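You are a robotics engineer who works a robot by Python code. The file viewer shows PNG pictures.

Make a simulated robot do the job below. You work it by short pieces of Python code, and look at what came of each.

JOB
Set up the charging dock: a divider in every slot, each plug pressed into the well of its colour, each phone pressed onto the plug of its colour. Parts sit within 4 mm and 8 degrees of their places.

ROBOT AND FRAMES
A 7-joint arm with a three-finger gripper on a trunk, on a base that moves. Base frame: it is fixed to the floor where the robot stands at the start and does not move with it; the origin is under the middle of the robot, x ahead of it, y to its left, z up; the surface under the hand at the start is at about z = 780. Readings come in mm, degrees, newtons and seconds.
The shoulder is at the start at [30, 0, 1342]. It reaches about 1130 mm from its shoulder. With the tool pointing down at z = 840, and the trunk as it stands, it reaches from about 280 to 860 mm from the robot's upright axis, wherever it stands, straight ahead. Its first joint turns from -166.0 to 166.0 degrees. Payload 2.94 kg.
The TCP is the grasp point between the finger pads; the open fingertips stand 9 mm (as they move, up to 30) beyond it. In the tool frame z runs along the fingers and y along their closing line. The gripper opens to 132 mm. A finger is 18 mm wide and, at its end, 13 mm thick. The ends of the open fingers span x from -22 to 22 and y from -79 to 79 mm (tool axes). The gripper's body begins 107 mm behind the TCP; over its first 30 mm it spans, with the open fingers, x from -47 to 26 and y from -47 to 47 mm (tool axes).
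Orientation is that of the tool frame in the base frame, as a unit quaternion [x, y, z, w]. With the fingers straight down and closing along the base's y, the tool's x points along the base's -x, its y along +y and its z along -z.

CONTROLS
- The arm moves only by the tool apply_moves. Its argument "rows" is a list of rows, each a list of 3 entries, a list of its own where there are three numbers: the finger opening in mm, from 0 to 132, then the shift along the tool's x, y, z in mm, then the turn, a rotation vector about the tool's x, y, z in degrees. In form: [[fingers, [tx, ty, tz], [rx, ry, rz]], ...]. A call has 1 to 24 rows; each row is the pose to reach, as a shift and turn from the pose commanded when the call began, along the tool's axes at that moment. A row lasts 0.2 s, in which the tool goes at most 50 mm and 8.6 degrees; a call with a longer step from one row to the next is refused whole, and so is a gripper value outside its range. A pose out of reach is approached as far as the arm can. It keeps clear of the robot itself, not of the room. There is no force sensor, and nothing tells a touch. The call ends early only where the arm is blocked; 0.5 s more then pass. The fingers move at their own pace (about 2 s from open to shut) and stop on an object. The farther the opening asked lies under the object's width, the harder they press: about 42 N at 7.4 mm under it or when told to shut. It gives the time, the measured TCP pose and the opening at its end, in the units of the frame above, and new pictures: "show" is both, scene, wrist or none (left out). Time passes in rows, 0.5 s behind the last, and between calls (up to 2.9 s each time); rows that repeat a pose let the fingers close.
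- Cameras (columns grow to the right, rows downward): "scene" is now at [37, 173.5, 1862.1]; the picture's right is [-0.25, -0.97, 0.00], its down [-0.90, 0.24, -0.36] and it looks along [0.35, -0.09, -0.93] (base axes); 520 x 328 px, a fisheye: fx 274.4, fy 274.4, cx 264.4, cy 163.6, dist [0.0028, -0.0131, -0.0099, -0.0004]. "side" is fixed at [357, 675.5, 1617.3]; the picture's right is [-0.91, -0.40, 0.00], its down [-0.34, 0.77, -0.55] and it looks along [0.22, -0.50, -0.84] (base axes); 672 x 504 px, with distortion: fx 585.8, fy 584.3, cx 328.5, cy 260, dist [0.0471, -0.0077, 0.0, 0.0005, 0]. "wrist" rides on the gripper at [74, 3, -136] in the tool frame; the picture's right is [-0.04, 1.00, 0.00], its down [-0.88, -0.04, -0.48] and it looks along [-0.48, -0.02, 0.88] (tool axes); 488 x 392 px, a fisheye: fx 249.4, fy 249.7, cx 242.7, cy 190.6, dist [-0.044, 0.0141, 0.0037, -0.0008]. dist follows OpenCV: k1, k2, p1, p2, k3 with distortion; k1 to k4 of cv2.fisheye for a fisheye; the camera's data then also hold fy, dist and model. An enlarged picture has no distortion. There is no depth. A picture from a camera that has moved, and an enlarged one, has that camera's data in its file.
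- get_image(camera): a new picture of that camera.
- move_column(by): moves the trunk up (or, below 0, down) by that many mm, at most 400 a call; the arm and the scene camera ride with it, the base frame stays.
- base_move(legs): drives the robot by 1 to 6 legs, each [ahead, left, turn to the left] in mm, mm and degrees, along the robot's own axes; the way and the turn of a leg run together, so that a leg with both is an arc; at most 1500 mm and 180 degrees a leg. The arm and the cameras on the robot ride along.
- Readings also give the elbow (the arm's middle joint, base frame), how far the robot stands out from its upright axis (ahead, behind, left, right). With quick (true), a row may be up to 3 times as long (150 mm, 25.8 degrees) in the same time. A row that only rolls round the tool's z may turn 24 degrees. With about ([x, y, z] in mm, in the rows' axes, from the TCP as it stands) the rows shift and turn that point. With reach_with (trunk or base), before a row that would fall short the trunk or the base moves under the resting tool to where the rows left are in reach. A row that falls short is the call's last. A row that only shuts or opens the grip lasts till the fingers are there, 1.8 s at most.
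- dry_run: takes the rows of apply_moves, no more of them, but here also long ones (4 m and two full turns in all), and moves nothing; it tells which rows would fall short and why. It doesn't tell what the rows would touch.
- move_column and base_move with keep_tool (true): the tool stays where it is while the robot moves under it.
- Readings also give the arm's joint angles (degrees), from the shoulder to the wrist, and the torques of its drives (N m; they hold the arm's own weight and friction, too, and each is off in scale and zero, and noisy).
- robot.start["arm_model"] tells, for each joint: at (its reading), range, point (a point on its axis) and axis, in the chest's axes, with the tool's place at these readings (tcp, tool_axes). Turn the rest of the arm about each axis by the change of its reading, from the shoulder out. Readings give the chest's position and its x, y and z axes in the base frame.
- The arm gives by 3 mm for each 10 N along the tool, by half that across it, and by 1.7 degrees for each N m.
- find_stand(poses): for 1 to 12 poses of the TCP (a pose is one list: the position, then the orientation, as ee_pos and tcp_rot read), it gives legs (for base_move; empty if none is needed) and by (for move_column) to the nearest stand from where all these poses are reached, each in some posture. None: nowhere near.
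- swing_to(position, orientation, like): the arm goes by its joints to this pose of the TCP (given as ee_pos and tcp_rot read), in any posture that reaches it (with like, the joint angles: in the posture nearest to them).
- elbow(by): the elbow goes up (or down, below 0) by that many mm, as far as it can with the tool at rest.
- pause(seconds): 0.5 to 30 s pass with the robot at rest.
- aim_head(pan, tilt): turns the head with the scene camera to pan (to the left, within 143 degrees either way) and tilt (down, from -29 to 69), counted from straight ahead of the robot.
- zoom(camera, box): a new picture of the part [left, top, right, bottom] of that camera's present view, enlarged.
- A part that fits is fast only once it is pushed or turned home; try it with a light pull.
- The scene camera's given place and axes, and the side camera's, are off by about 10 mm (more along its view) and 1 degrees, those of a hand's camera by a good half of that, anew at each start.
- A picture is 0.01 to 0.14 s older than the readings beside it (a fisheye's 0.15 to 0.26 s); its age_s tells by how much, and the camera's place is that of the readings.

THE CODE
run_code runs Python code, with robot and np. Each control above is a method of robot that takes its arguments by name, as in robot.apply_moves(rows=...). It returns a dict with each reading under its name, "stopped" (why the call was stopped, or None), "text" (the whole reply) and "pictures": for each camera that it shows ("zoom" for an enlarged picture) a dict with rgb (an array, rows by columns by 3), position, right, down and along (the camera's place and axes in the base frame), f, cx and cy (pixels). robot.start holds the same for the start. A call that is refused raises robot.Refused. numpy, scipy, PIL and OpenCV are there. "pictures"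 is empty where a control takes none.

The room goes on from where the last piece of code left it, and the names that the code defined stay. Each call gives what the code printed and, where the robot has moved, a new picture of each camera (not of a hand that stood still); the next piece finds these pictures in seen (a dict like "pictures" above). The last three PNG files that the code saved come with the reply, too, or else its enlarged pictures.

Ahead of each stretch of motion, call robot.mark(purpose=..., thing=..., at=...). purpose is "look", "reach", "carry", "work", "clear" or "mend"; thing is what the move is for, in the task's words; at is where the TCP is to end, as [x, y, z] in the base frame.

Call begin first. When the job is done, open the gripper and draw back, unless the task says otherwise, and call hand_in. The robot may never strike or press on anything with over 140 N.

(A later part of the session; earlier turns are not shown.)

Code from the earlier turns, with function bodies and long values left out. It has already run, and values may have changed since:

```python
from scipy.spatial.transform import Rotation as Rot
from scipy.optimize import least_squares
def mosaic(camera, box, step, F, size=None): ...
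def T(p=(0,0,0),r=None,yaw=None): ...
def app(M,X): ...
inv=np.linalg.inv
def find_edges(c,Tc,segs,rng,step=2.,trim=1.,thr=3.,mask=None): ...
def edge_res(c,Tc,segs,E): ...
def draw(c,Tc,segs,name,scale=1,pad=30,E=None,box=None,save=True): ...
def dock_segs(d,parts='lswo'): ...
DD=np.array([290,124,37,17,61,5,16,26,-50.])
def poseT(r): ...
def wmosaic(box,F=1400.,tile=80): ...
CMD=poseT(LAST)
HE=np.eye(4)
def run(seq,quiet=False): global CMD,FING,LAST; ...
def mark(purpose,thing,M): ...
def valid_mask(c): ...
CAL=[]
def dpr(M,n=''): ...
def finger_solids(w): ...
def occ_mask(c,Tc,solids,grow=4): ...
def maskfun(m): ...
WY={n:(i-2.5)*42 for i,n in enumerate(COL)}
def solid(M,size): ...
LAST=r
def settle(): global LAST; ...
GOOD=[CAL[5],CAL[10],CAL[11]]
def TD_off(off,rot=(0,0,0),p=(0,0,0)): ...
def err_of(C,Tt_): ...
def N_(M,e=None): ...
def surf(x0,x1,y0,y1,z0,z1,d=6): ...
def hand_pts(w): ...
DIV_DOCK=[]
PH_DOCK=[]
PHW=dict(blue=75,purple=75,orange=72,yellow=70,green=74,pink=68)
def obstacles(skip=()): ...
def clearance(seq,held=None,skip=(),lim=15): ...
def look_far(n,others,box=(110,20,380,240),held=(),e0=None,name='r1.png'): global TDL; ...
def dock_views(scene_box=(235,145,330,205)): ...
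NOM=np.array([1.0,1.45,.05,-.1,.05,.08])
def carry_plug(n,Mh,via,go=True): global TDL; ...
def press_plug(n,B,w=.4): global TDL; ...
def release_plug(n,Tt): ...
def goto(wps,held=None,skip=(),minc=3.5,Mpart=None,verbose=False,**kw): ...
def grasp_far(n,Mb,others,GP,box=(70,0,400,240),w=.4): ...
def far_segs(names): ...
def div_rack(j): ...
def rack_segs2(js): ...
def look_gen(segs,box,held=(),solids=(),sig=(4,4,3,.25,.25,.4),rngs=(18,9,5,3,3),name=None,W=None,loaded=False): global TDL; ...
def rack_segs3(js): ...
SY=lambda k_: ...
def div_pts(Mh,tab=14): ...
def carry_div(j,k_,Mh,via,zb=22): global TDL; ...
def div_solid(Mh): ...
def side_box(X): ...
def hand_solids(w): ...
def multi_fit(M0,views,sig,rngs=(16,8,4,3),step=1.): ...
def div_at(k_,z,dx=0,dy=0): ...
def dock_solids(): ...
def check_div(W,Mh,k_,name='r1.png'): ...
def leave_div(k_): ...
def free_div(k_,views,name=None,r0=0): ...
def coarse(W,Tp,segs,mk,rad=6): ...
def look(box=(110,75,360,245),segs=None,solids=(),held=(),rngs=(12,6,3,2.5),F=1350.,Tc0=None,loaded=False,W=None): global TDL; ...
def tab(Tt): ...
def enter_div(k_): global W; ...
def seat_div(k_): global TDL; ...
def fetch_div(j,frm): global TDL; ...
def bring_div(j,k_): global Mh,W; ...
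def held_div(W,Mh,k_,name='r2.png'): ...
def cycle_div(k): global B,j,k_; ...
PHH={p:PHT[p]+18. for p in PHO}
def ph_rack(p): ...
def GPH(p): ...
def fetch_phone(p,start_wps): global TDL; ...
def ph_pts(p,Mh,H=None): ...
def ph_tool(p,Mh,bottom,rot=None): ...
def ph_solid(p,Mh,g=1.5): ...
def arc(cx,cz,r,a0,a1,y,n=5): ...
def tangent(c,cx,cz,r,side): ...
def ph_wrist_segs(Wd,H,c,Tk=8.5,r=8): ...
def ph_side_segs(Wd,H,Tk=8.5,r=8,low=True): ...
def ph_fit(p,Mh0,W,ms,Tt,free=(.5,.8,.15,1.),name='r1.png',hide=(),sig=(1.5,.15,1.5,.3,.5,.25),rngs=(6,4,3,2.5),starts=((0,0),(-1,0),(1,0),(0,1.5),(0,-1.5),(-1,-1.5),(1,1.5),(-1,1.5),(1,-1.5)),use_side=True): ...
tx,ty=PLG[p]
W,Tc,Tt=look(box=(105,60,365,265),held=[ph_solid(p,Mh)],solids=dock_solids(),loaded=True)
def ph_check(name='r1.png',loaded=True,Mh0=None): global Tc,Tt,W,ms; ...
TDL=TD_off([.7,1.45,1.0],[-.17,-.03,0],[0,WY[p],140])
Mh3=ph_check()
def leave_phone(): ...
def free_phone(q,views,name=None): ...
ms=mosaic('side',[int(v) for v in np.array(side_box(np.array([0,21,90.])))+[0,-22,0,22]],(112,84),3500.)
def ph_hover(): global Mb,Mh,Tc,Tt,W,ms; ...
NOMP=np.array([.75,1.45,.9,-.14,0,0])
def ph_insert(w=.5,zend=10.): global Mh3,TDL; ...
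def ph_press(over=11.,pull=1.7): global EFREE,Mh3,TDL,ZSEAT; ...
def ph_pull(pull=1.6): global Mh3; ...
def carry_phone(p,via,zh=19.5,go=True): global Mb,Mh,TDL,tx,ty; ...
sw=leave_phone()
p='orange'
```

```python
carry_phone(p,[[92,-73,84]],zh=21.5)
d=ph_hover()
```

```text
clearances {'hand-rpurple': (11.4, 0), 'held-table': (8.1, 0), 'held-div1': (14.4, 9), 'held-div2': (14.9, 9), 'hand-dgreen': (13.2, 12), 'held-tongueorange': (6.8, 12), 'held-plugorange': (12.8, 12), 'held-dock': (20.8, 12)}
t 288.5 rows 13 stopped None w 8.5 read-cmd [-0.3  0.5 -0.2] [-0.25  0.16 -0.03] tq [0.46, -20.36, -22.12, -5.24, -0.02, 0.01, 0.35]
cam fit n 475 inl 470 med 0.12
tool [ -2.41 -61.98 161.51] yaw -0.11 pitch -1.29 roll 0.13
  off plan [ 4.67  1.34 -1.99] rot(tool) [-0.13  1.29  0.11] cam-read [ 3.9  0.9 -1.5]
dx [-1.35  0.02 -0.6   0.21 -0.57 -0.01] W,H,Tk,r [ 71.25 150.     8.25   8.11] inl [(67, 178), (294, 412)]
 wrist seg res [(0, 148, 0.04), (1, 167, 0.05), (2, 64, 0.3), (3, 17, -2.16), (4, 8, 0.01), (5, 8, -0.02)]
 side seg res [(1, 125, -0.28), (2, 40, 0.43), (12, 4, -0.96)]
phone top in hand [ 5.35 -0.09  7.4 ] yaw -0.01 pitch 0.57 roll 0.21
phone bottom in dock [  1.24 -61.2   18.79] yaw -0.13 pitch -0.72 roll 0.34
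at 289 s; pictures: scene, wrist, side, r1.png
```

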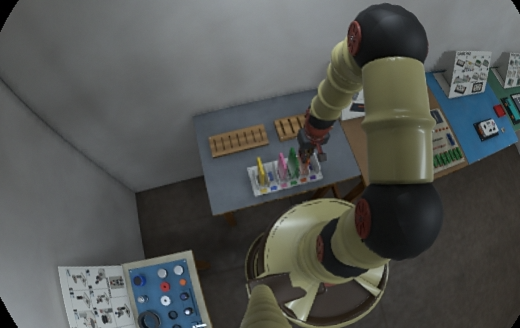

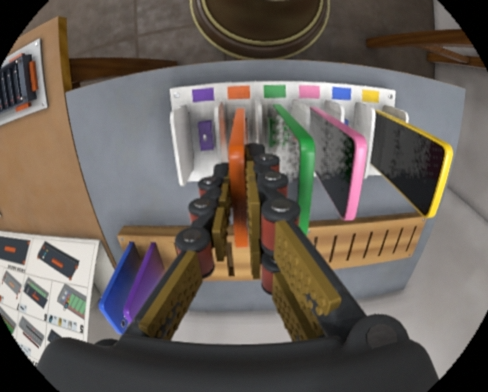

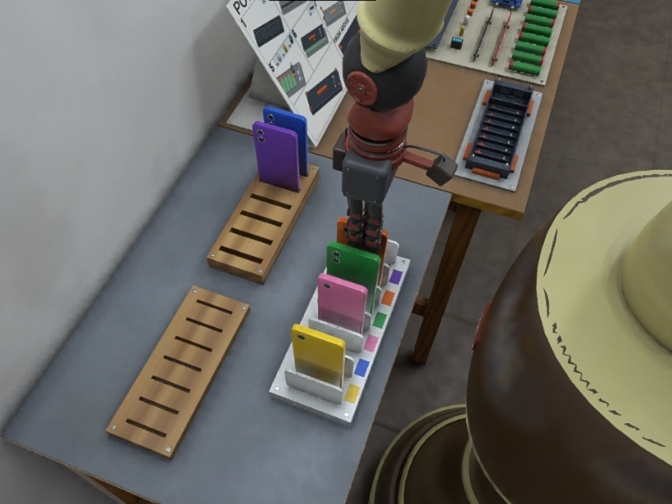

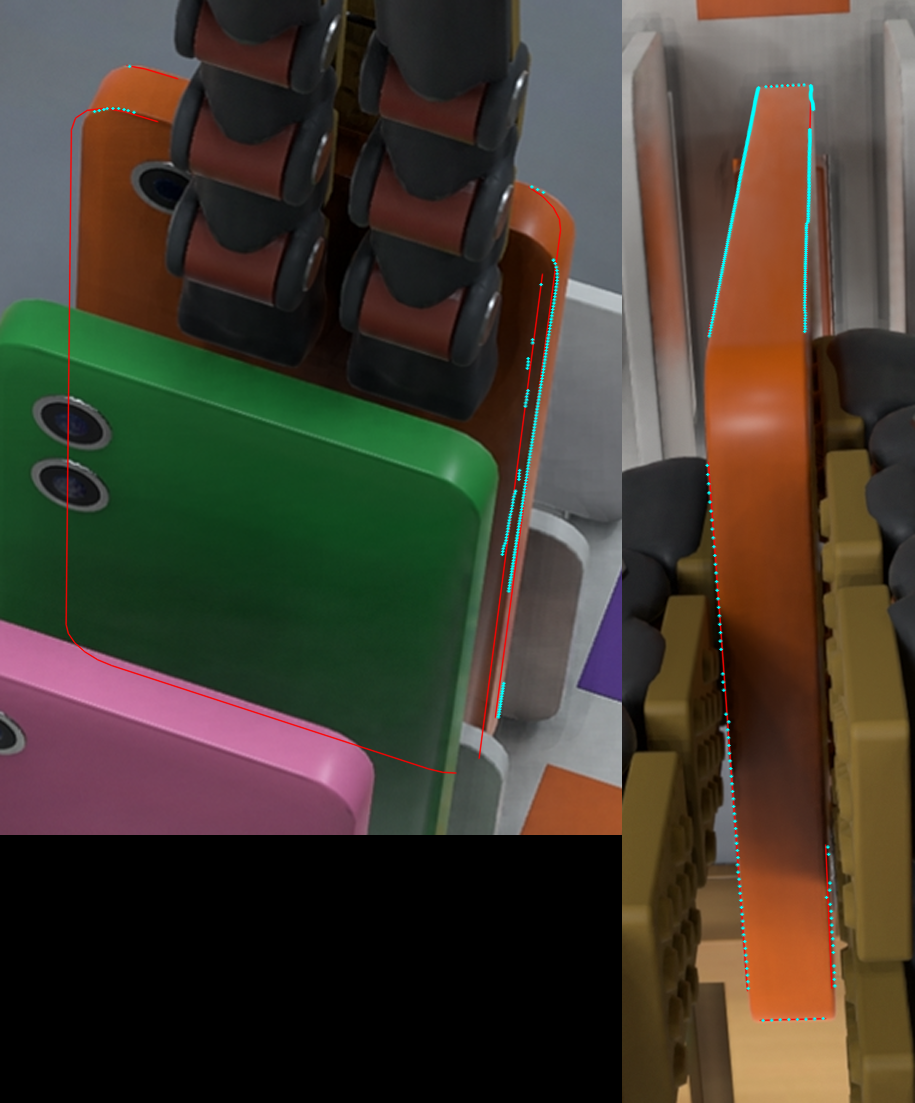

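```python
draw(W,Tc,W['segs'],'r1.png',.95,E=W['E'],pad=60)
Tr=inv(TD_off(NOM[:3],NOM[3:]))@poseT(LAST); dpr(Tr,'reading'); dpr(inv(TDL)@CMD,'plan')
```

```text
reading [ -6.29 -62.84 162.97] yaw 0.03 pitch -0.16 roll 0.25
plan [ -2.41 -61.98 161.51] yaw -0.11 pitch -1.29 roll 0.13
at 289 s; pictures: r1.png
```

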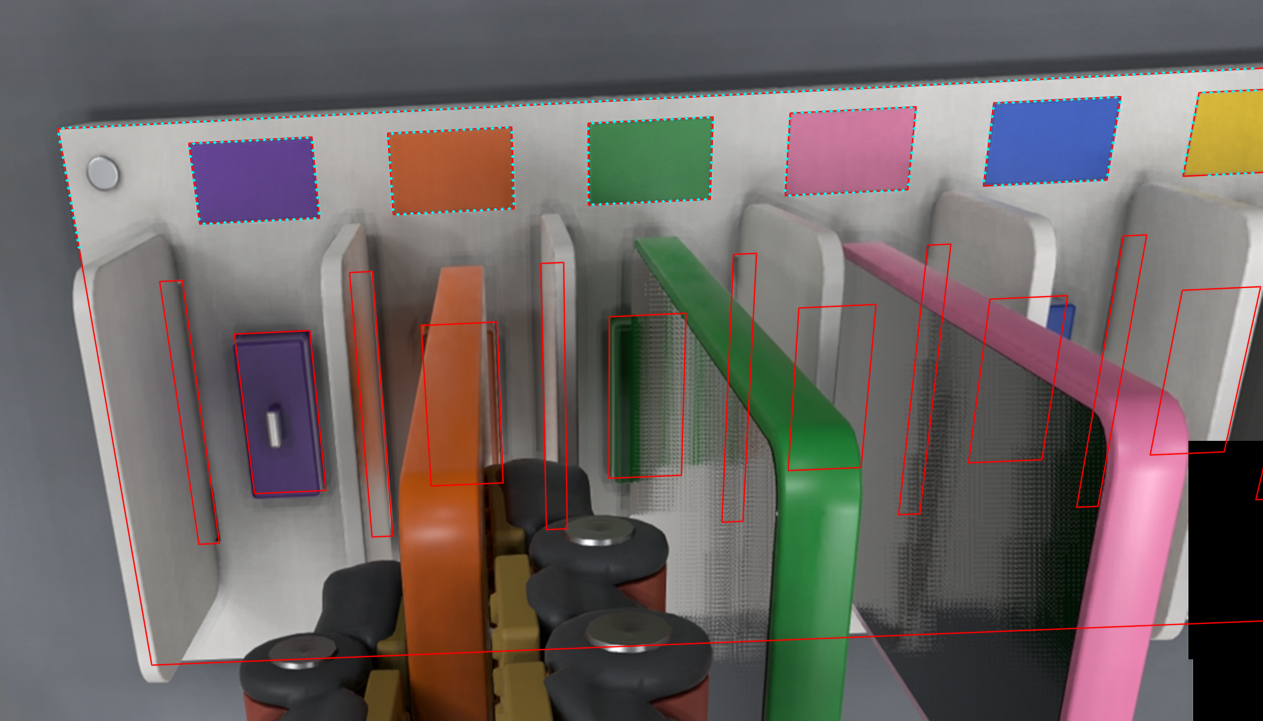

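```python
def look(box=(110,75,360,245),segs=None,solids=(),held=(),rngs=(10,5,3,2.5),F=1350.,loaded=False,W=None):
    global TDL
    if W is None: settle(); W=wmosaic(box,F=F)
    Tp=inv(TDL)@CMD; Tr=inv(TD_off(NOM[:3],NOM[3:]))@poseT(LAST); T0=Tr.copy(); T0[:3,3]+=[.2,.3,-1.2]
    segs=dock_segs(DD,'lo') if segs is None else segs
    mh=occ_mask(W,HE,finger_solids(LAST['width'])+list(held)); vm=valid_mask(W)
    m=mh|occ_mask(W,T0@HE,solids,12)
    T0=coarse(W,T0,segs,lambda U:maskfun(m)(U)&vm(U),rad=4)
    divs=[solid(T([0,SY(q),58]),(84,4,58)) for q in DIV_DOCK]; phs=[solid(T([0,WY[q],PHH[q]+8]),(PHW[q],8.5,PHH[q])) for q in PH_DOCK]
    m=mh|occ_mask(W,T0@HE,divs+phs,7); mk=lambda U:maskfun(m)(U)&vm(U); Tt=T0
    far=[i for i,s_ in enumerate(segs) if min(s_[0][0],s_[1][0])>55]
    for rng in rngs:
        E=find_edges(W,Tt@HE,segs,rng,step=1.,thr=4.,mask=mk); cs=max(.4,rng/8); wt=np.where(np.isin(E[0],far),2.5,1.)
        def f(x):
            M=Tt@T(x[:3],x[3:]); r=edge_res(W,M@HE,segs,E); a=Rot.from_matrix((inv(Tr)@M)[:3,:3]).as_rotvec(degrees=True)
            return np.r_[wt*np.sign(r)*cs*np.sqrt(np.log1p((r/cs)**2)),a*[6,12,1]]
        x=least_squares(f,np.zeros(6)).x; Tt=Tt@T(x[:3],x[3:])
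    Tc=Tt@HE; r=edge_res(W,Tc,segs,E); isf=np.isin(E[0],far)
    print('cam fit n',len(r),'inl',int((abs(r)<.7).sum()),'med',round(np.median(abs(r)),2),'far edge',int(isf.sum()),round(float(np.median(r[isf])),2) if isf.any() else None)
    dpr(Tt,'tool'); D=inv(Tp)@Tt; CAL.append((CMD.copy(),Tt.copy()))
    print('  off plan',(Tt[:3,3]-Tp[:3,3]).round(2),'rot-read',Rot.from_matrix((inv(Tr)@Tt)[:3,:3]).as_rotvec(degrees=True).round(2),'cam-read',(Tt[:3,3]-Tr[:3,3]).round(1))
    assert np.abs(Tt[:3,3]-Tr[:3,3]).max()<4
    if not loaded: TDL=CMD@inv(Tt); GOOD.append(CAL[-1])
    W['Tc']=Tc; W['E']=E; W['segs']=segs
    return W,Tc,Tt
CAL.pop(); GOOD.pop()
TDL=TD_off([.6,1.6,.9],NOM[3:],[0,ty,150]); Mh=inv(GPH(p))
W,Tc,Tt=look(held=[ph_solid(p,Mh,3)],solids=dock_solids(),W=W)
draw(W,Tc,W['segs'],'r2.png',.95,E=W['E'],pad=60)
hide=[S for S in dock_solids() if S[:,1].mean()>WY[p]+10]
Mh,d=ph_fit(p,Mh,W,ms,Tt,free=(.6,.05,.3,.3),hide=hide); Mb=Mh@T([0,0,-PHH[p]])
```

```text
cam fit n 713 inl 700 med 0.14 far edge 0 None
tool [ -5.55 -61.99 162.38] yaw -0.11 pitch -0.17 roll 0.13
  off plan [ 1.53  1.33 -1.12] rot-read [0.11 0.02 0.14] cam-read [ 0.7  0.9 -0.6]
dx [-0.25 -0.01 -1.24  0.23 -0.19  0.07] W,H,Tk,r [ 71.83 150.     8.31   8.06] inl [(401, 402), (329, 404)]
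 wrist seg res [(0, 148, 0.14), (1, 167, -0.02), (2, 63, 0.0), (3, 18, -2.01), (4, 8, 0.07)]
 side seg res [(0, 52, -0.16), (1, 166, -0.1), (2, 149, -0.2), (9, 4, -0.25), (11, 4, -0.34), (12, 4, -0.2), (13, 4, -0.11)]
phone top in hand [ 6.65 -0.13  6.76] yaw 0.07 pitch 0.19 roll 0.23
phone bottom in dock [  1.16 -61.2   19.12] yaw -0.04 pitch 0.02 roll 0.36
at 289 s; pictures: r2.png, r1.png
```

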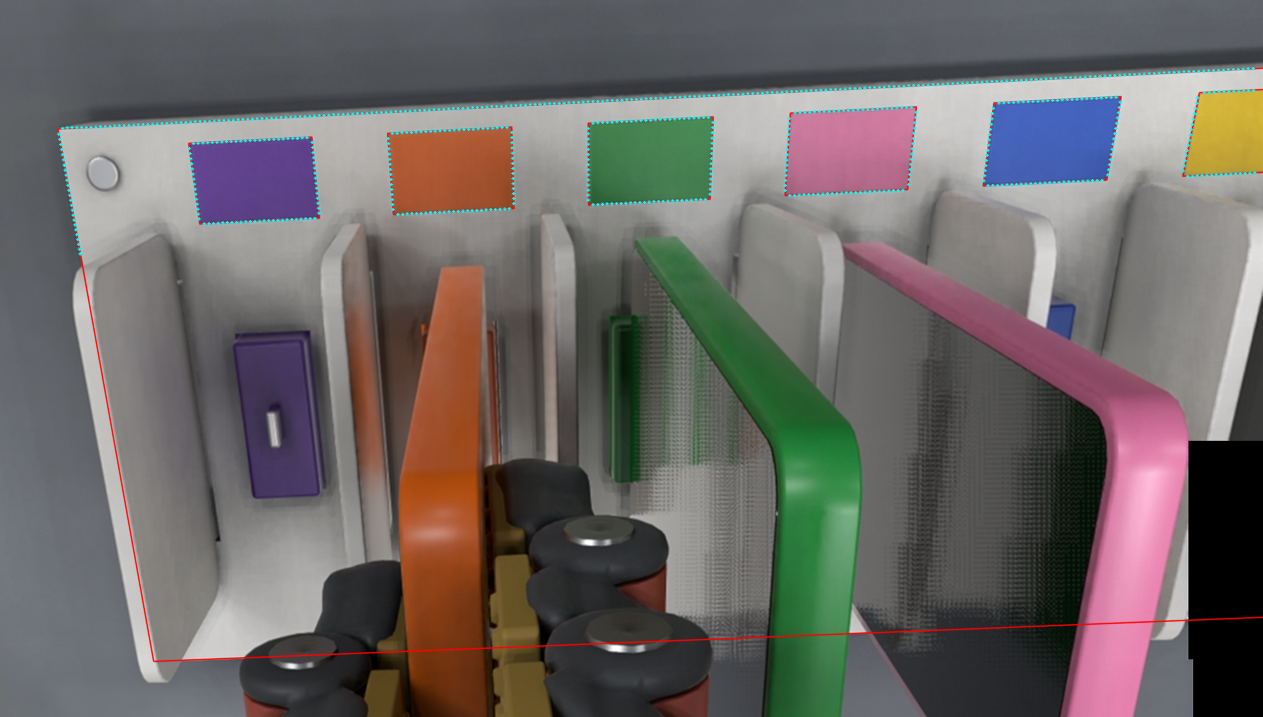

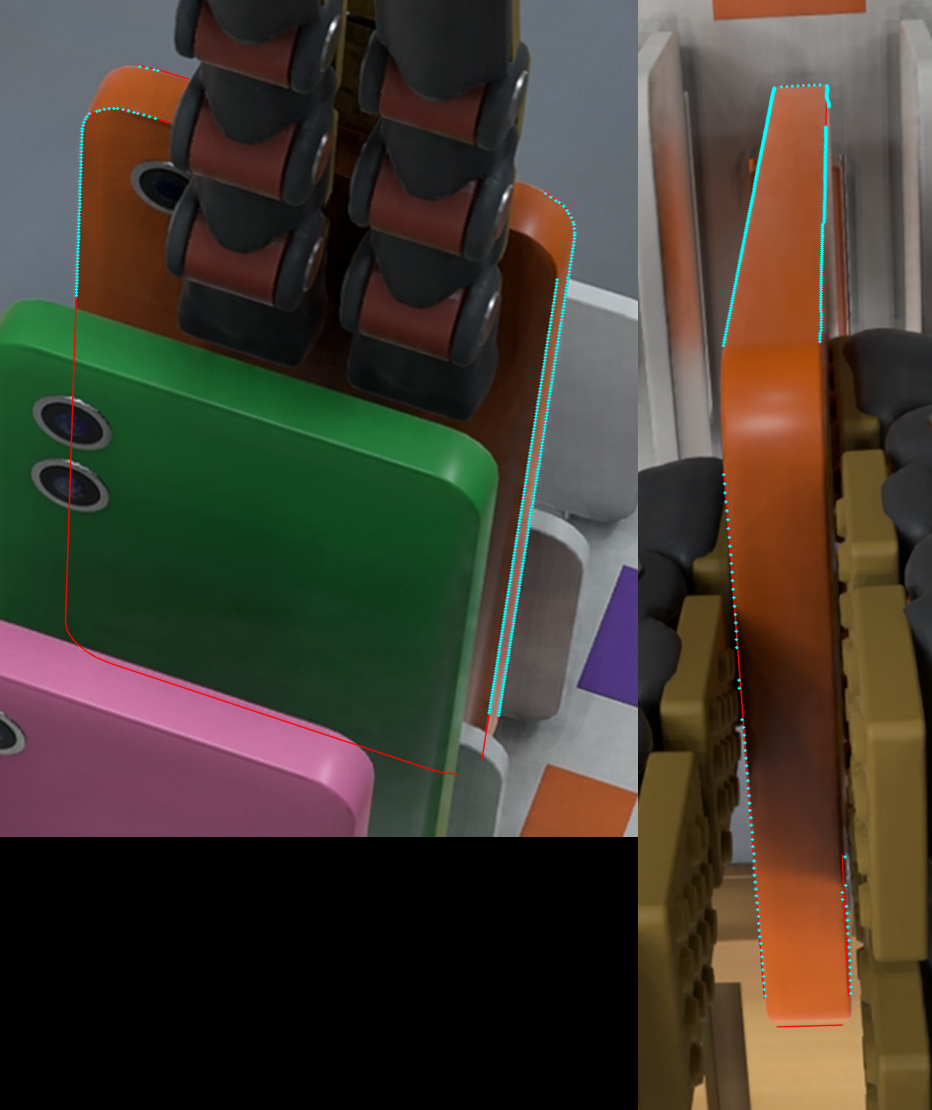

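```python
def ph_centre(w=.6,z=17.3):
    global TDL,Mh3
    e=err_of(*CAL[-1]); e2=w*e+(1-w)*NOMP; print('error now',e.round(2),'used',e2.round(2)); TDL=TD_off(e2[:3],e2[3:],Tt[:3,3])
    mark('work',p+' phone',TDL@T([tx,ty,8.])@inv(Mb))
    run([(2.5,TDL@T([tx,ty,z])@inv(Mb))])
    Mh3=ph_check(loaded=False); print('err',err_of(*CAL[-1]).round(2))
ph_centre(z=17.8)
```

```text
error now [ 2.14  2.94 -0.21  0.03  0.22 -0.03] used [ 1.59  2.35  0.23 -0.04  0.13 -0.02]
t 289.6 rows 1 stopped None w 8.5 read-cmd [-1.4 -0.1 -0.4] [ 0.27 -0.27  0.23] tq [0.07, -21.32, -21.74, -4.64, 0.05, -0.11, 0.22]
cam fit n 698 inl 683 med 0.14 far edge 0 None
tool [ -6.23 -63.27 160.31] yaw -0.13 pitch 0.04 roll -0.52
  off plan [ 0.52 -0.06 -0.75] rot-read [0.08 0.02 0.16] cam-read [ 0.5 -0.1 -1. ]
bottom if it has not moved in the hand [  1.01 -64.13  17.08] yaw -0.06 pitch 0.23 roll -0.30
dx [ 0.13 -0.01 -0.13  0.01  0.03  0.01] W,H,Tk,r [ 71.84 150.     8.33   7.96] inl [(408, 409), (335, 401)]
 wrist seg res [(0, 147, 0.13), (1, 165, -0.12), (2, 64, -0.17), (3, 17, -1.98), (4, 8, -0.09)]
 side seg res [(0, 53, -0.19), (1, 167, 0.1), (2, 152, -0.08), (9, 4, -0.12), (11, 4, -0.41), (12, 4, -0.27), (13, 5, 0.2)]
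phone top in hand [ 6.79 -0.14  6.64] yaw 0.08 pitch 0.16 roll 0.24
phone bottom in dock [  1.07 -64.12  16.95] yaw -0.05 pitch 0.20 roll -0.29
err [ 2.1   2.28 -0.51 -0.33 -0.09 -0.08]
at 290 s; pictures: scene, wrist, side, r1.png
```

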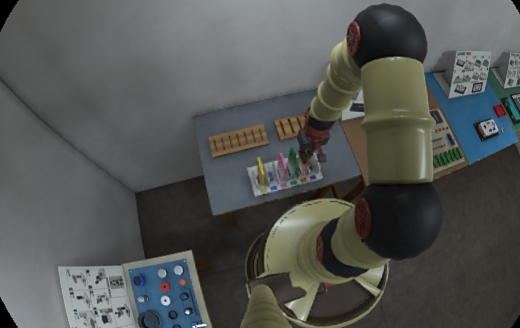

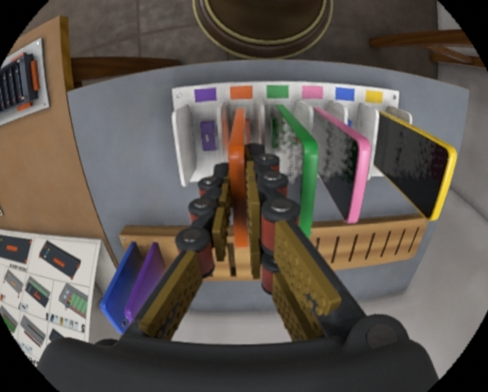

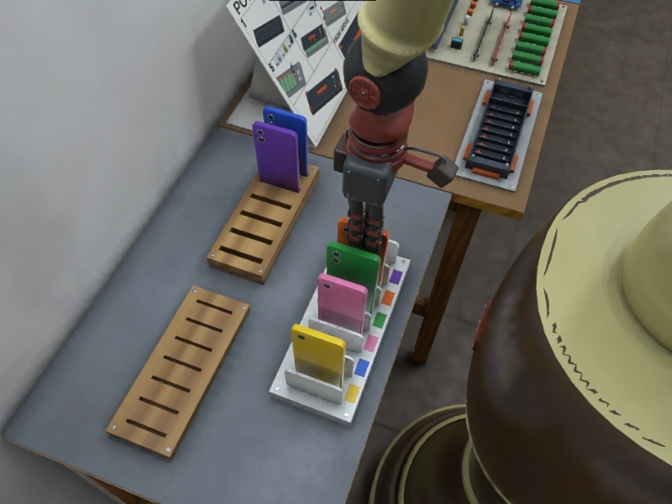

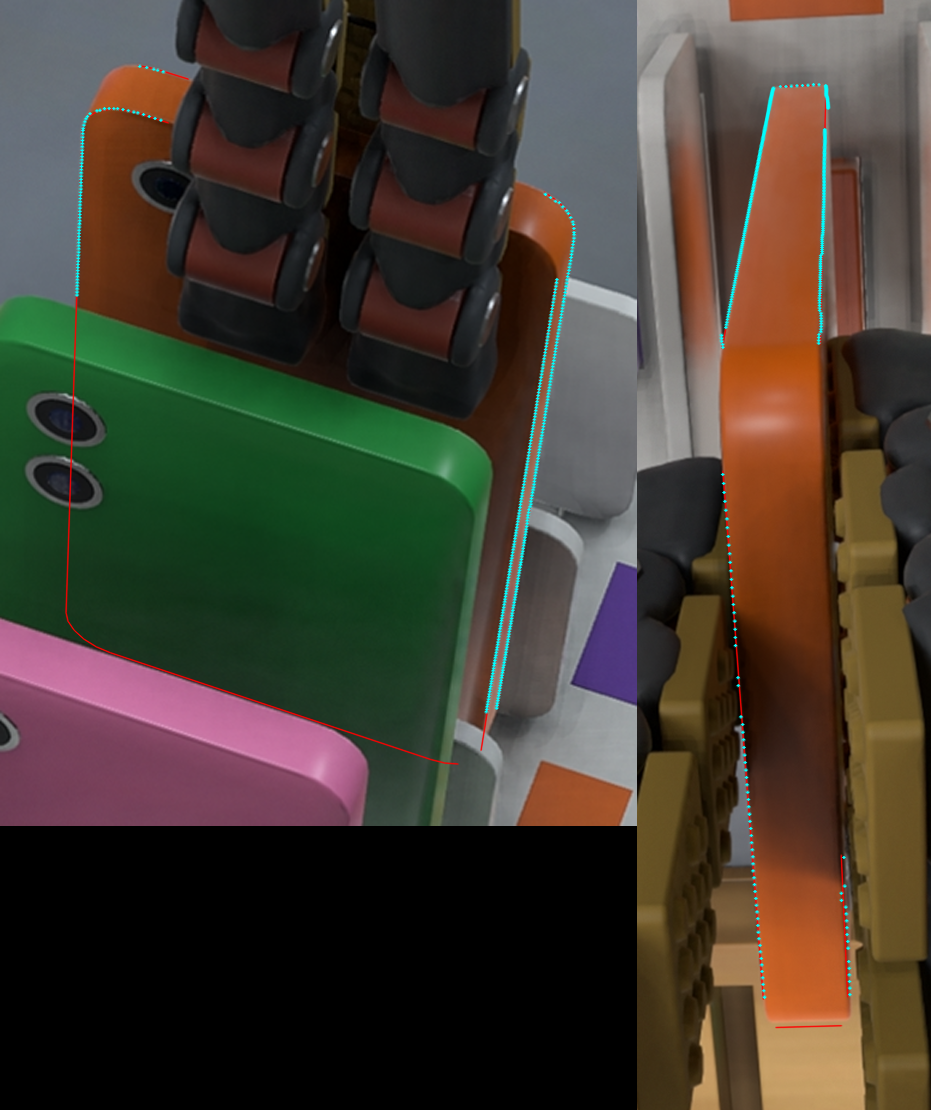

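```python
Mh=Mh3; Mb=Mh@T([0,0,-PHH[p]])
def ph_insert(w=.5,zend=10.,zs=(19.5,17.6,16.2,15,13.6,12)):
    global TDL,Mh3
    e=err_of(*CAL[-1]); e2=w*e+(1-w)*NOMP; print('error now',e.round(2),'used',e2.round(2)); TDL=TD_off(e2[:3],e2[3:],Tt[:3,3])
    z0=(inv(TDL)@CMD@Mb)[2,3]
    zs=[z for z in zs if z<z0-.3]+[zend]
    mark('work',p+' phone',TDL@T([tx,ty,8.])@inv(Mb))
    run([(2.5,TDL@T([tx,ty,z])@inv(Mb)) for z in zs])
    Mh3=ph_check(); print('err',err_of(*CAL[-1]).round(2))
ph_insert(w=.65,zs=(16.9,16.1,15,13.6,12),zend=10.5)
```

```text
error now [ 2.1   2.28 -0.51 -0.33 -0.09 -0.08] used [ 1.63  1.99 -0.02 -0.26 -0.06 -0.05]
t 291.7 rows 6 stopped None w 8.5 read-cmd [-0.3 -1.1 -1.2] [-0.09 -0.11  0.13] tq [0.85, -21.3, -20.92, -4.39, 0.04, -0.01, 0.27]
cam fit n 695 inl 677 med 0.14 far edge 0 None
tool [ -7.51 -64.05 153.8 ] yaw -0.12 pitch -0.18 roll 0.08
  off plan [-0.62 -0.86 -0.08] rot-read [-0.07  0.02  0.03] cam-read [-0.3  0.4 -1.6]
bottom if it has not moved in the hand [ -0.75 -63.38  10.42] yaw -0.04 pitch -0.02 roll 0.32
dx [-0.05  0.02  0.16 -0.02 -0.   -0.  ] W,H,Tk,r [ 71.84 150.     8.34   7.99] inl [(385, 386), (371, 409)]
 wrist seg res [(0, 150, 0.11), (1, 167, -0.06), (2, 64, -0.08), (3, 20, -1.7), (4, 8, -0.0)]
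 side seg res [(0, 46, -0.24), (1, 160, 0.02), (2, 143, -0.15), (9, 4, -0.17), (11, 4, -0.29), (12, 4, -0.27), (13, 5, 0.06)]
phone top in hand [ 6.74 -0.12  6.8 ] yaw 0.08 pitch 0.16 roll 0.22
phone bottom in dock [ -0.81 -63.41  10.58] yaw -0.04 pitch -0.02 roll 0.30
err [ 1.01  1.1  -0.09  0.05 -0.04 -0.09]
at 292 s; pictures: scene, wrist, side, r1.png
```

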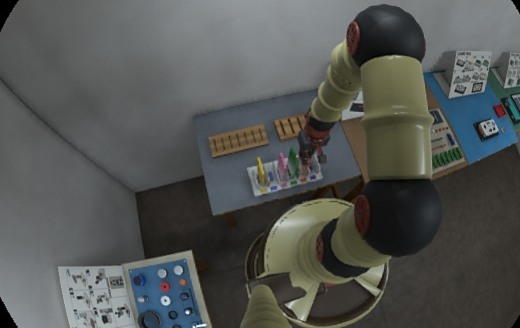

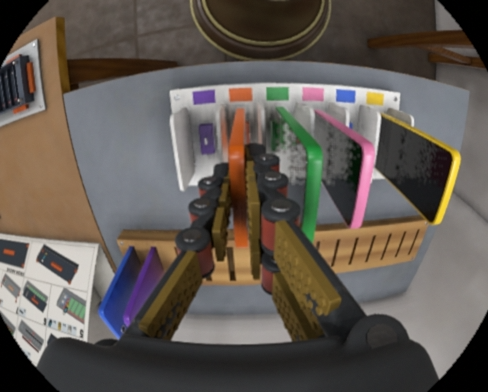

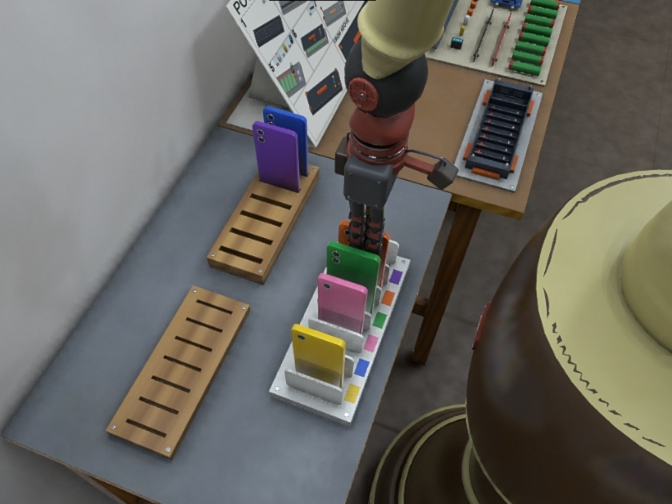

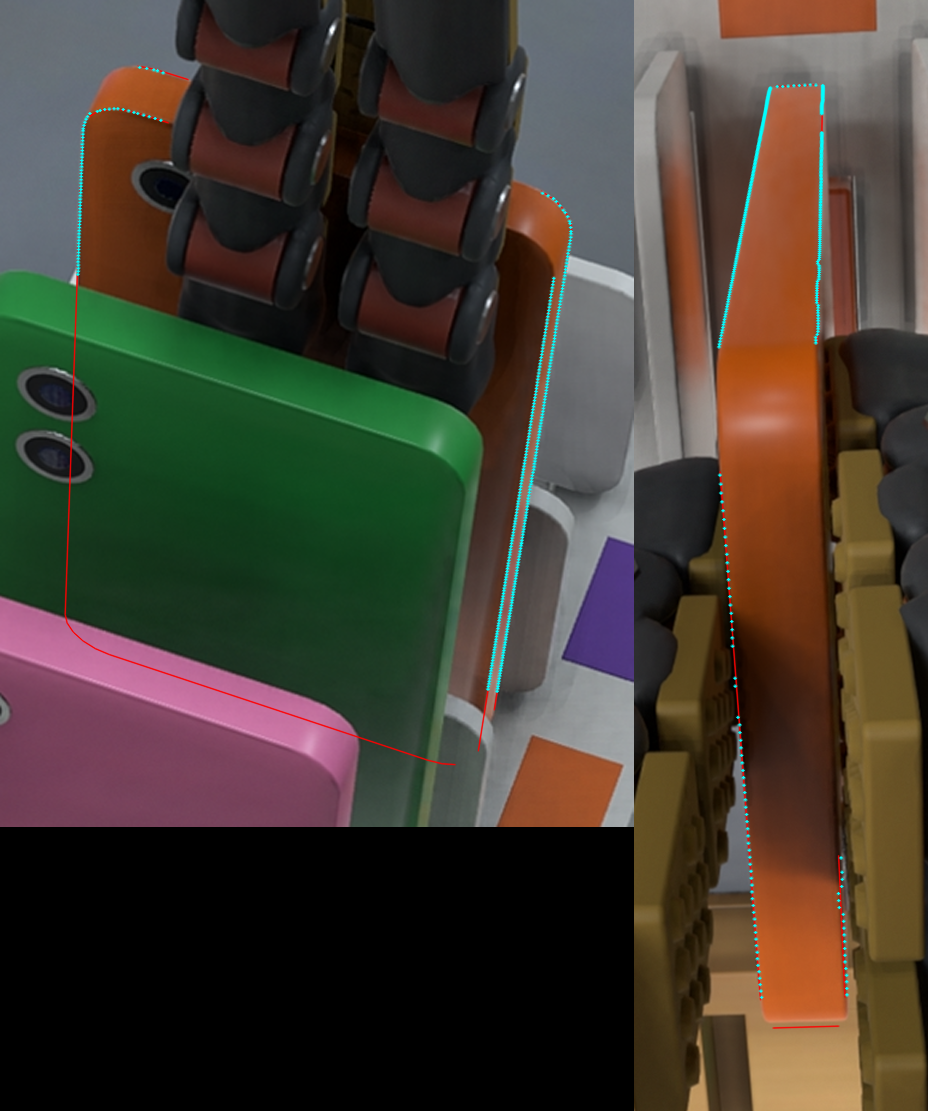

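```python
ph_press()
assert ZSEAT<9.0
ph_pull()
```

```text
t 293.4 rows 5 stopped None w 8.5 read-cmd [  0.8  -0.  -12.8] [-0.11  0.28  0.02] tq [0.2, -9.56, -11.42, -3.05, -0.07, -1.19, 0.36]
cam fit n 689 inl 672 med 0.13 far edge 0 None
tool [ -5.67 -63.06 151.9 ] yaw -0.09 pitch -0.64 roll -0.30
  off plan [ 1.22  0.13 11.32] rot-read [-0.02  0.02  0.12] cam-read [ 1.3 -0.4 -1.4]
bottom if it has not moved in the hand [ -0.07 -63.33   8.47] yaw -0.01 pitch -0.48 roll -0.06
dx [-0.27 -0.04 -0.22  0.12 -0.15 -0.12] W,H,Tk,r [ 71.8  150.     8.29   8.11] inl [(359, 372), (359, 397)]
 wrist seg res [(0, 151, 0.09), (1, 167, -0.02), (2, 59, -0.18), (3, 4, 0.4), (4, 8, 0.05), (5, 8, -0.15)]
 side seg res [(0, 41, 0.19), (1, 157, -0.05), (2, 140, -0.18), (9, 4, -0.89), (11, 4, -1.15), (12, 4, -0.78), (13, 4, 0.53)]
phone top in hand [ 6.44 -0.25  6.42] yaw -0.03 pitch 0.31 roll 0.36
phone bottom in dock [ -0.02 -63.12   8.25] yaw -0.12 pitch -0.33 roll 0.06
seat 8.47 err [ 2.13  1.37 11.62 -0.08  0.46 -0.06]
t 295.0 rows 5 stopped None w 8.5 read-cmd [-0.2 -0.   0.8] [-0.22  0.05  0.02] tq [1.1, -21.46, -22.87, -4.95, -0.06, 0.31, 0.34]
cam fit n 690 inl 680 med 0.13 far edge 0 None
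tool [ -6.67 -63.41 152.17] yaw -0.10 pitch -0.30 roll -0.20
  off plan [ 0.22 -0.21 -1.53] rot-read [0.1  0.02 0.13] cam-read [-0.4 -0.4 -0.6]
bottom if it has not moved in the hand [ -0.2  -63.43   8.78] yaw -0.02 pitch -0.14 roll 0.04
dx [-0.28 -0.04 -0.24  0.14 -0.16 -0.13] W,H,Tk,r [ 71.82 150.     8.29   8.11] inl [(364, 375), (355, 405)]
 wrist seg res [(0, 155, 0.14), (1, 167, -0.01), (2, 62, -0.15), (3, 5, 0.38), (4, 8, 0.07), (5, 8, -0.12)]
 side seg res [(0, 43, 0.18), (1, 157, -0.06), (2, 140, -0.17), (9, 4, -0.79), (11, 4, -0.97), (12, 4, -0.72), (13, 4, 0.39)]
phone top in hand [ 6.43 -0.26  6.4 ] yaw -0.04 pitch 0.32 roll 0.38
phone bottom in dock [ -0.14 -63.17   8.54] yaw -0.14 pitch 0.03 roll 0.18
rose by 0.31 err [ 1.13  1.03 -1.22  0.02  0.11 -0.07] free [ 0.91  1.24  0.3  -0.02 -0.02 -0.05]
at 296 s; pictures: scene, wrist, side, r1.png
```

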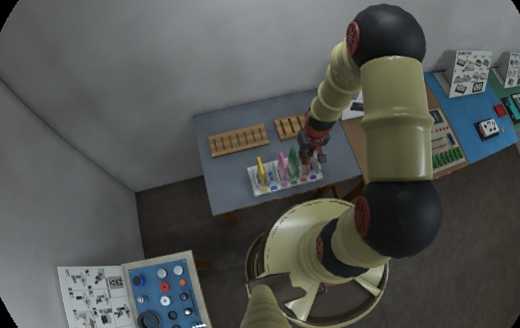

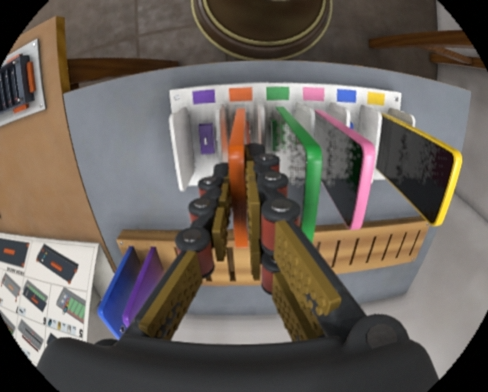

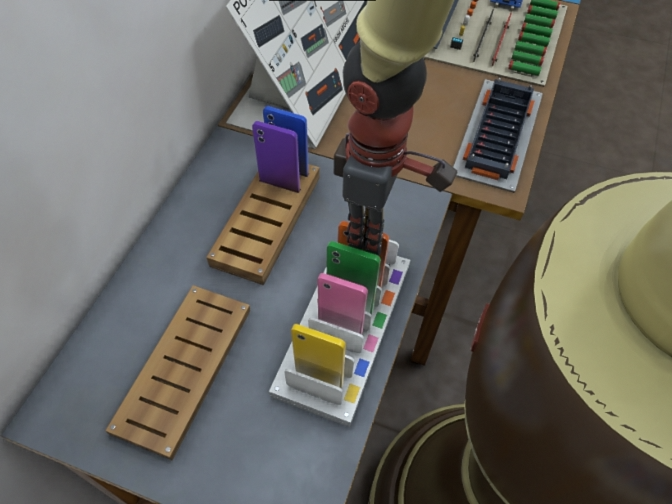

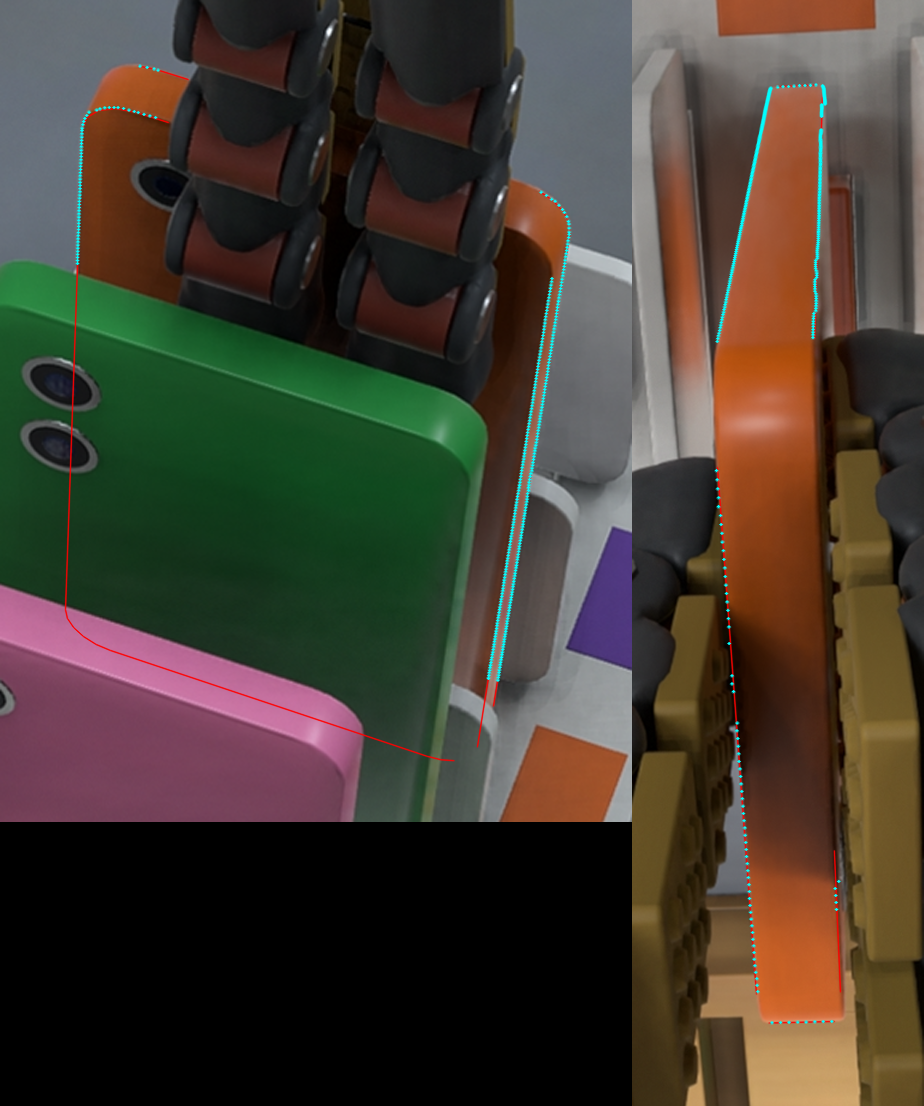

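```python
sw=leave_phone()
p='purple'
fetch_phone(p,sw)
carry_phone(p,[[92,-115,84]],zh=20.5,go=False)
```

```text
t 296.7 rows 1 stopped None w 20.8 read-cmd [ 0.8 -1.  -2.1] [-0.22  0.05  0.02] tq [0.52, -20.17, -20.99, -4.52, -0.08, -0.12, 0.34]
clearances {'hand-dgreen': (6.4, 1), 'hand-dorange': (5.9, 1), 'hand-rpurple': (5.0, 11), 'hand-rblue': (5.2, 13)}
t 301.5 rows 15 stopped None w 8.4 read-cmd [ 1.1 -1.   1.6] [-0.02  0.28  0.09] tq [-0.17, -34.06, -27.53, -9.76, 0.07, -0.03, 0.29]
  2.5 [ 199.74 -209.59   -9.16] yaw 0.00 pitch -0.00 roll -0.00
  2.5 [ 199.77 -209.58    6.93] yaw -0.00 pitch -0.00 roll 0.00
  2.5 [ 199.61 -209.57   32.82] yaw -0.00 pitch -0.00 roll 0.00
  2.5 [ 177.28 -190.02   57.15] yaw -0.00 pitch -0.00 roll 0.00
  2.5 [ 143.72 -160.49   67.72] yaw -0.00 pitch -0.00 roll 0.00
  2.5 [ 108.92 -132.28   77.56] yaw -0.00 pitch -0.00 roll 0.00
  2.5 [  67.32 -113.94   82.19] yaw -0.00 pitch -0.00 roll 0.00
  2.5 [  26.14 -107.93   81.14] yaw -0.00 pitch -0.00 roll 0.00
  2.5 [   2.79 -105.43   71.14] yaw -0.00 pitch -0.00 roll 0.00
  2.5 [  -0.06 -105.12   49.67] yaw -0.00 pitch -0.00 roll 0.00
  2.5 [  -0.06 -105.12   35.94] yaw -0.00 pitch -0.00 roll 0.00
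  2.5 [  -0.06 -105.12   26.96] yaw -0.00 pitch -0.00 roll 0.00
  2.5 [  -0.06 -105.12   20.5 ] yaw -0.00 pitch -0.00 roll 0.00
clearances {'hand-rblue': (11.5, 0), 'held-table': (8.2, 0), 'held-div0': (14.5, 9), 'held-div1': (14.7, 9), 'hand-dorange': (16.9, 12), 'held-tonguepurple': (5.8, 12), 'held-plugpurple': (11.8, 12), 'held-dock': (19.8, 12)}
at 302 s; pictures: scene, wrist, side
```

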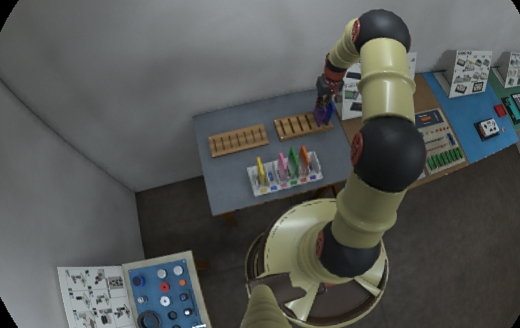

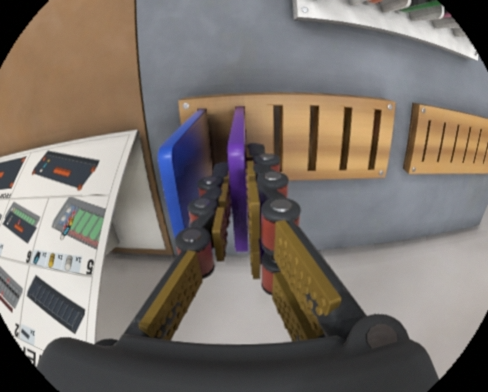

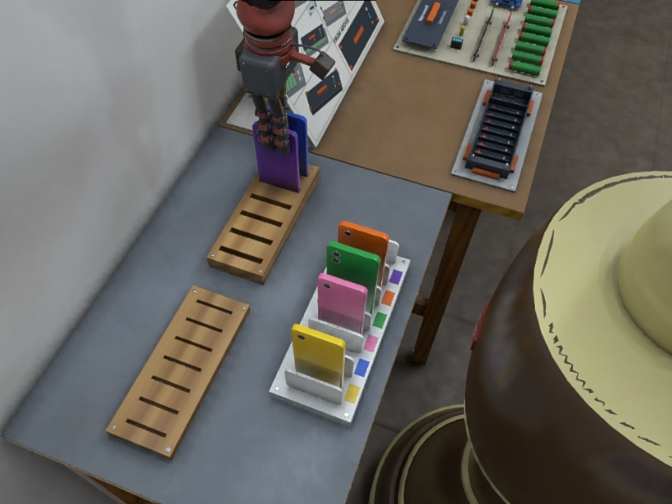

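```python
def ph_hover():
    global W,Tc,Tt,ms,Mh,Mb
    W,Tc,Tt=look(box=(105,60,365,265),held=[ph_solid(p,Mh,3)],solids=dock_solids())
    ms=mosaic('side',[int(v) for v in np.array(side_box(app(Tt@Mh,[0,0,-PHH[p]/2+5])))+[0,-24,0,24]],(112,84),3500.)
    hide=[S for S in dock_solids() if S[:,1].mean()>WY[p]+10]
    Mh,d=ph_fit(p,Mh,W,ms,Tt,free=(.6,.05,.3,.3),hide=hide,starts=[(a,b) for a in (0,-1,1,2,-2) for b in (0,1.5,-1.5,3)])
    Mb=Mh@T([0,0,-PHH[p]]); print('err',err_of(*CAL[-1]).round(2)); return d
carry_phone(p,[[92,-115,84]],zh=19.5)
d=ph_hover()
```

```text
clearances {'hand-rblue': (11.5, 0), 'held-table': (7.9, 0), 'held-div0': (14.7, 13), 'held-div1': (14.7, 10), 'hand-dorange': (16.2, 13), 'held-tonguepurple': (4.8, 13), 'held-plugpurple': (10.8, 13), 'held-dock': (18.8, 13)}
t 305.3 rows 14 stopped None w 8.4 read-cmd [ 0.4  0.2 -0.3] [-0.01  0.05  0.08] tq [0.75, -21.57, -22.54, -5.58, 0.0, -0.05, 0.38]
cam fit n 675 inl 673 med 0.13 far edge 2 -0.06
tool [  -4.85 -104.99  171.93] yaw -0.13 pitch -0.04 roll -0.08
  off plan [ 0.71  0.13 -2.57] rot-read [-0.02 -0.01  0.04] cam-read [ 0.7 -0.3 -2.3]
dx [ 0.01 -0.04  2.92 -0.09 -0.27 -0.02] W,H,Tk,r [ 74.82 163.     8.34   8.02] inl [(461, 465), (376, 415)]
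 wrist seg res [(0, 149, 0.08), (1, 180, -0.06), (2, 73, -0.02), (3, 5, -1.76), (4, 8, 0.1)]
 side seg res [(0, 75, -0.13), (1, 183, -0.02), (2, 168, -0.37), (9, 4, -0.32), (10, 4, -0.94), (11, 4, -0.69), (12, 4, -0.63), (13, 5, 0.14)]
phone top in hand [ 5.37  0.01 10.92] yaw -0.02 pitch 0.27 roll -0.09
phone bottom in dock [   1.19 -105.48   19.84] yaw -0.14 pitch 0.24 roll -0.18
err [ 1.33  1.76 -1.67 -0.18  0.09 -0.05]
at 306 s; pictures: scene, wrist, side, r1.png
```

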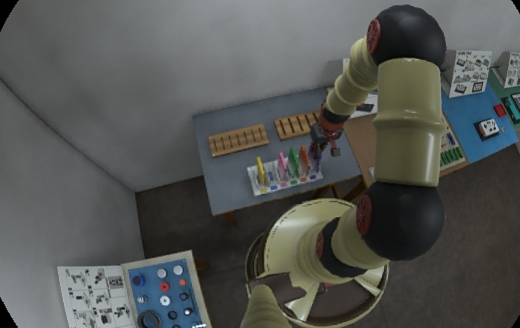

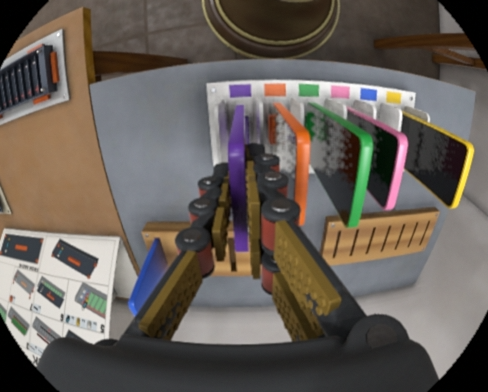

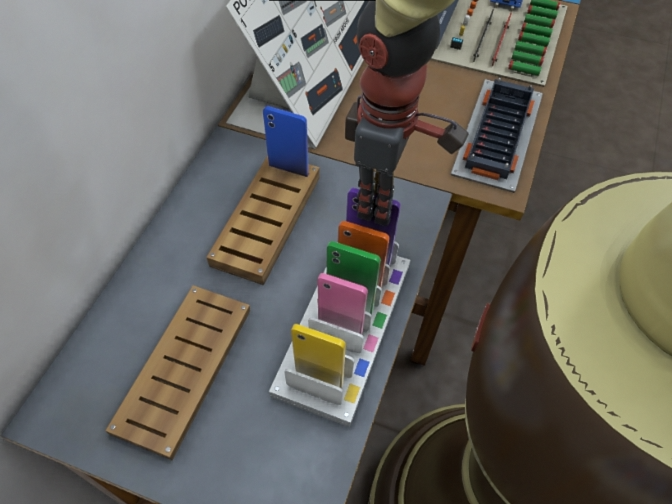

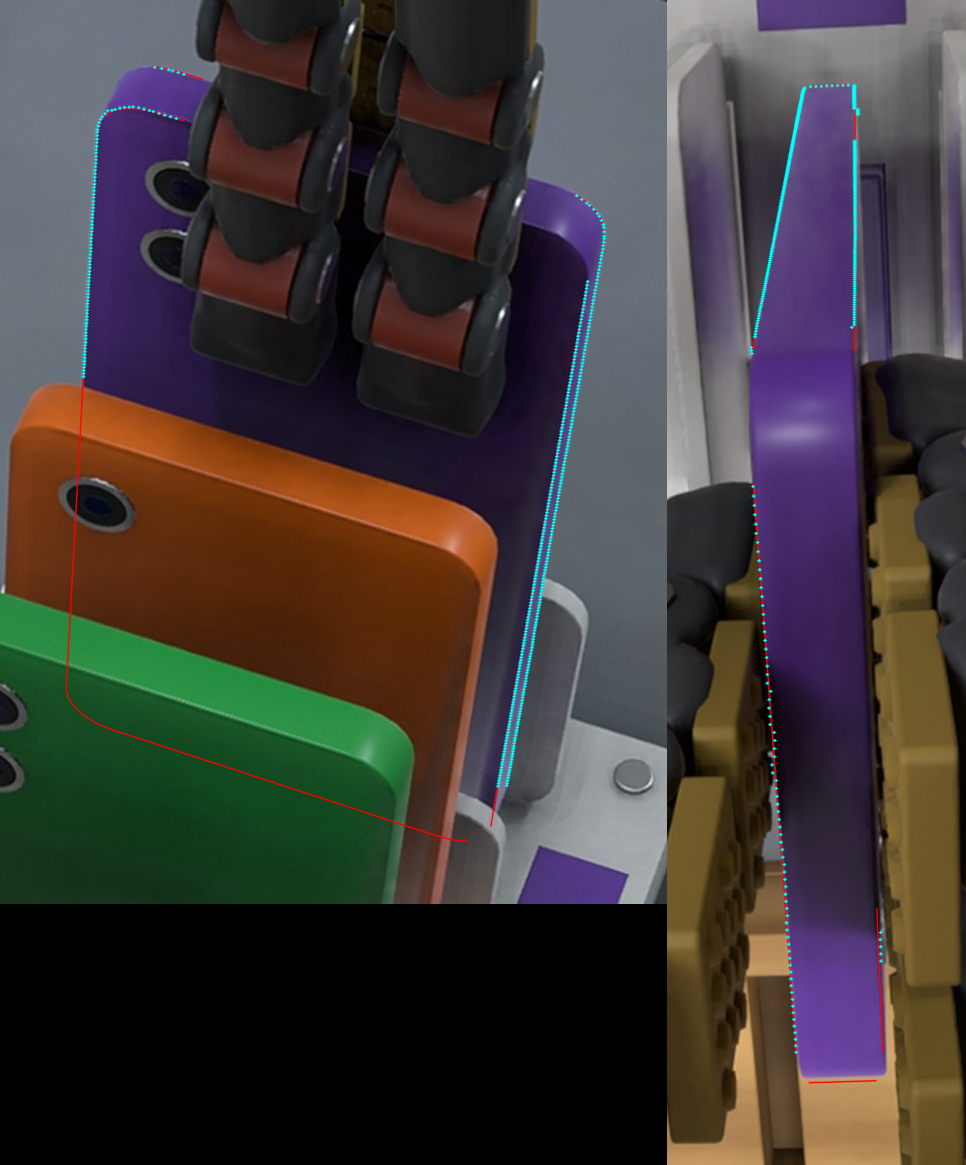

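```python
NOMP=np.array([.9,1.45,.4,-.12,0.03,0])
ph_insert(w=.5,zend=10.5)
```

```text
error now [ 1.33  1.76 -1.67 -0.18  0.09 -0.05] used [ 1.12  1.6  -0.63 -0.15  0.06 -0.02]
t 307.6 rows 7 stopped None w 8.4 read-cmd [ 1.5  0.  -0.6] [ 0.13 -0.22  0.21] tq [0.33, -21.94, -22.14, -4.99, -0.05, -0.1, 0.34]
cam fit n 658 inl 656 med 0.11 far edge 0 None
tool [  -6.12 -104.7   163.19] yaw -0.13 pitch -0.05 roll -0.06
  off plan [-0.64  0.41  0.58] rot-read [0.07 0.   0.04] cam-read [-0.8  0.  -0.1]
bottom if it has not moved in the hand [  -0.1  -105.12   11.11] yaw -0.14 pitch 0.22 roll -0.15
dx [ 0.03  0.02 -0.79 -0.01 -0.05  0.04] W,H,Tk,r [ 74.89 163.     8.38   7.99] inl [(413, 429), (396, 443)]
 wrist seg res [(0, 155, -0.0), (1, 184, 0.06), (2, 70, 0.61), (3, 18, -2.02), (4, 8, 0.11), (5, 8, 0.06)]
 side seg res [(0, 62, -0.31), (1, 172, -0.11), (2, 156, -0.47), (9, 4, -0.06), (11, 4, 0.05), (12, 4, 0.16), (13, 6, -0.49)]
phone top in hand [ 5.37  0.04 10.13] yaw 0.02 pitch 0.33 roll -0.11
phone bottom in dock [   0.05 -105.13   10.32] yaw -0.10 pitch 0.28 roll -0.16
err [ 0.47  1.99 -0.04 -0.3  -0.16 -0.17]
at 308 s; pictures: scene, wrist, side, r1.png
```

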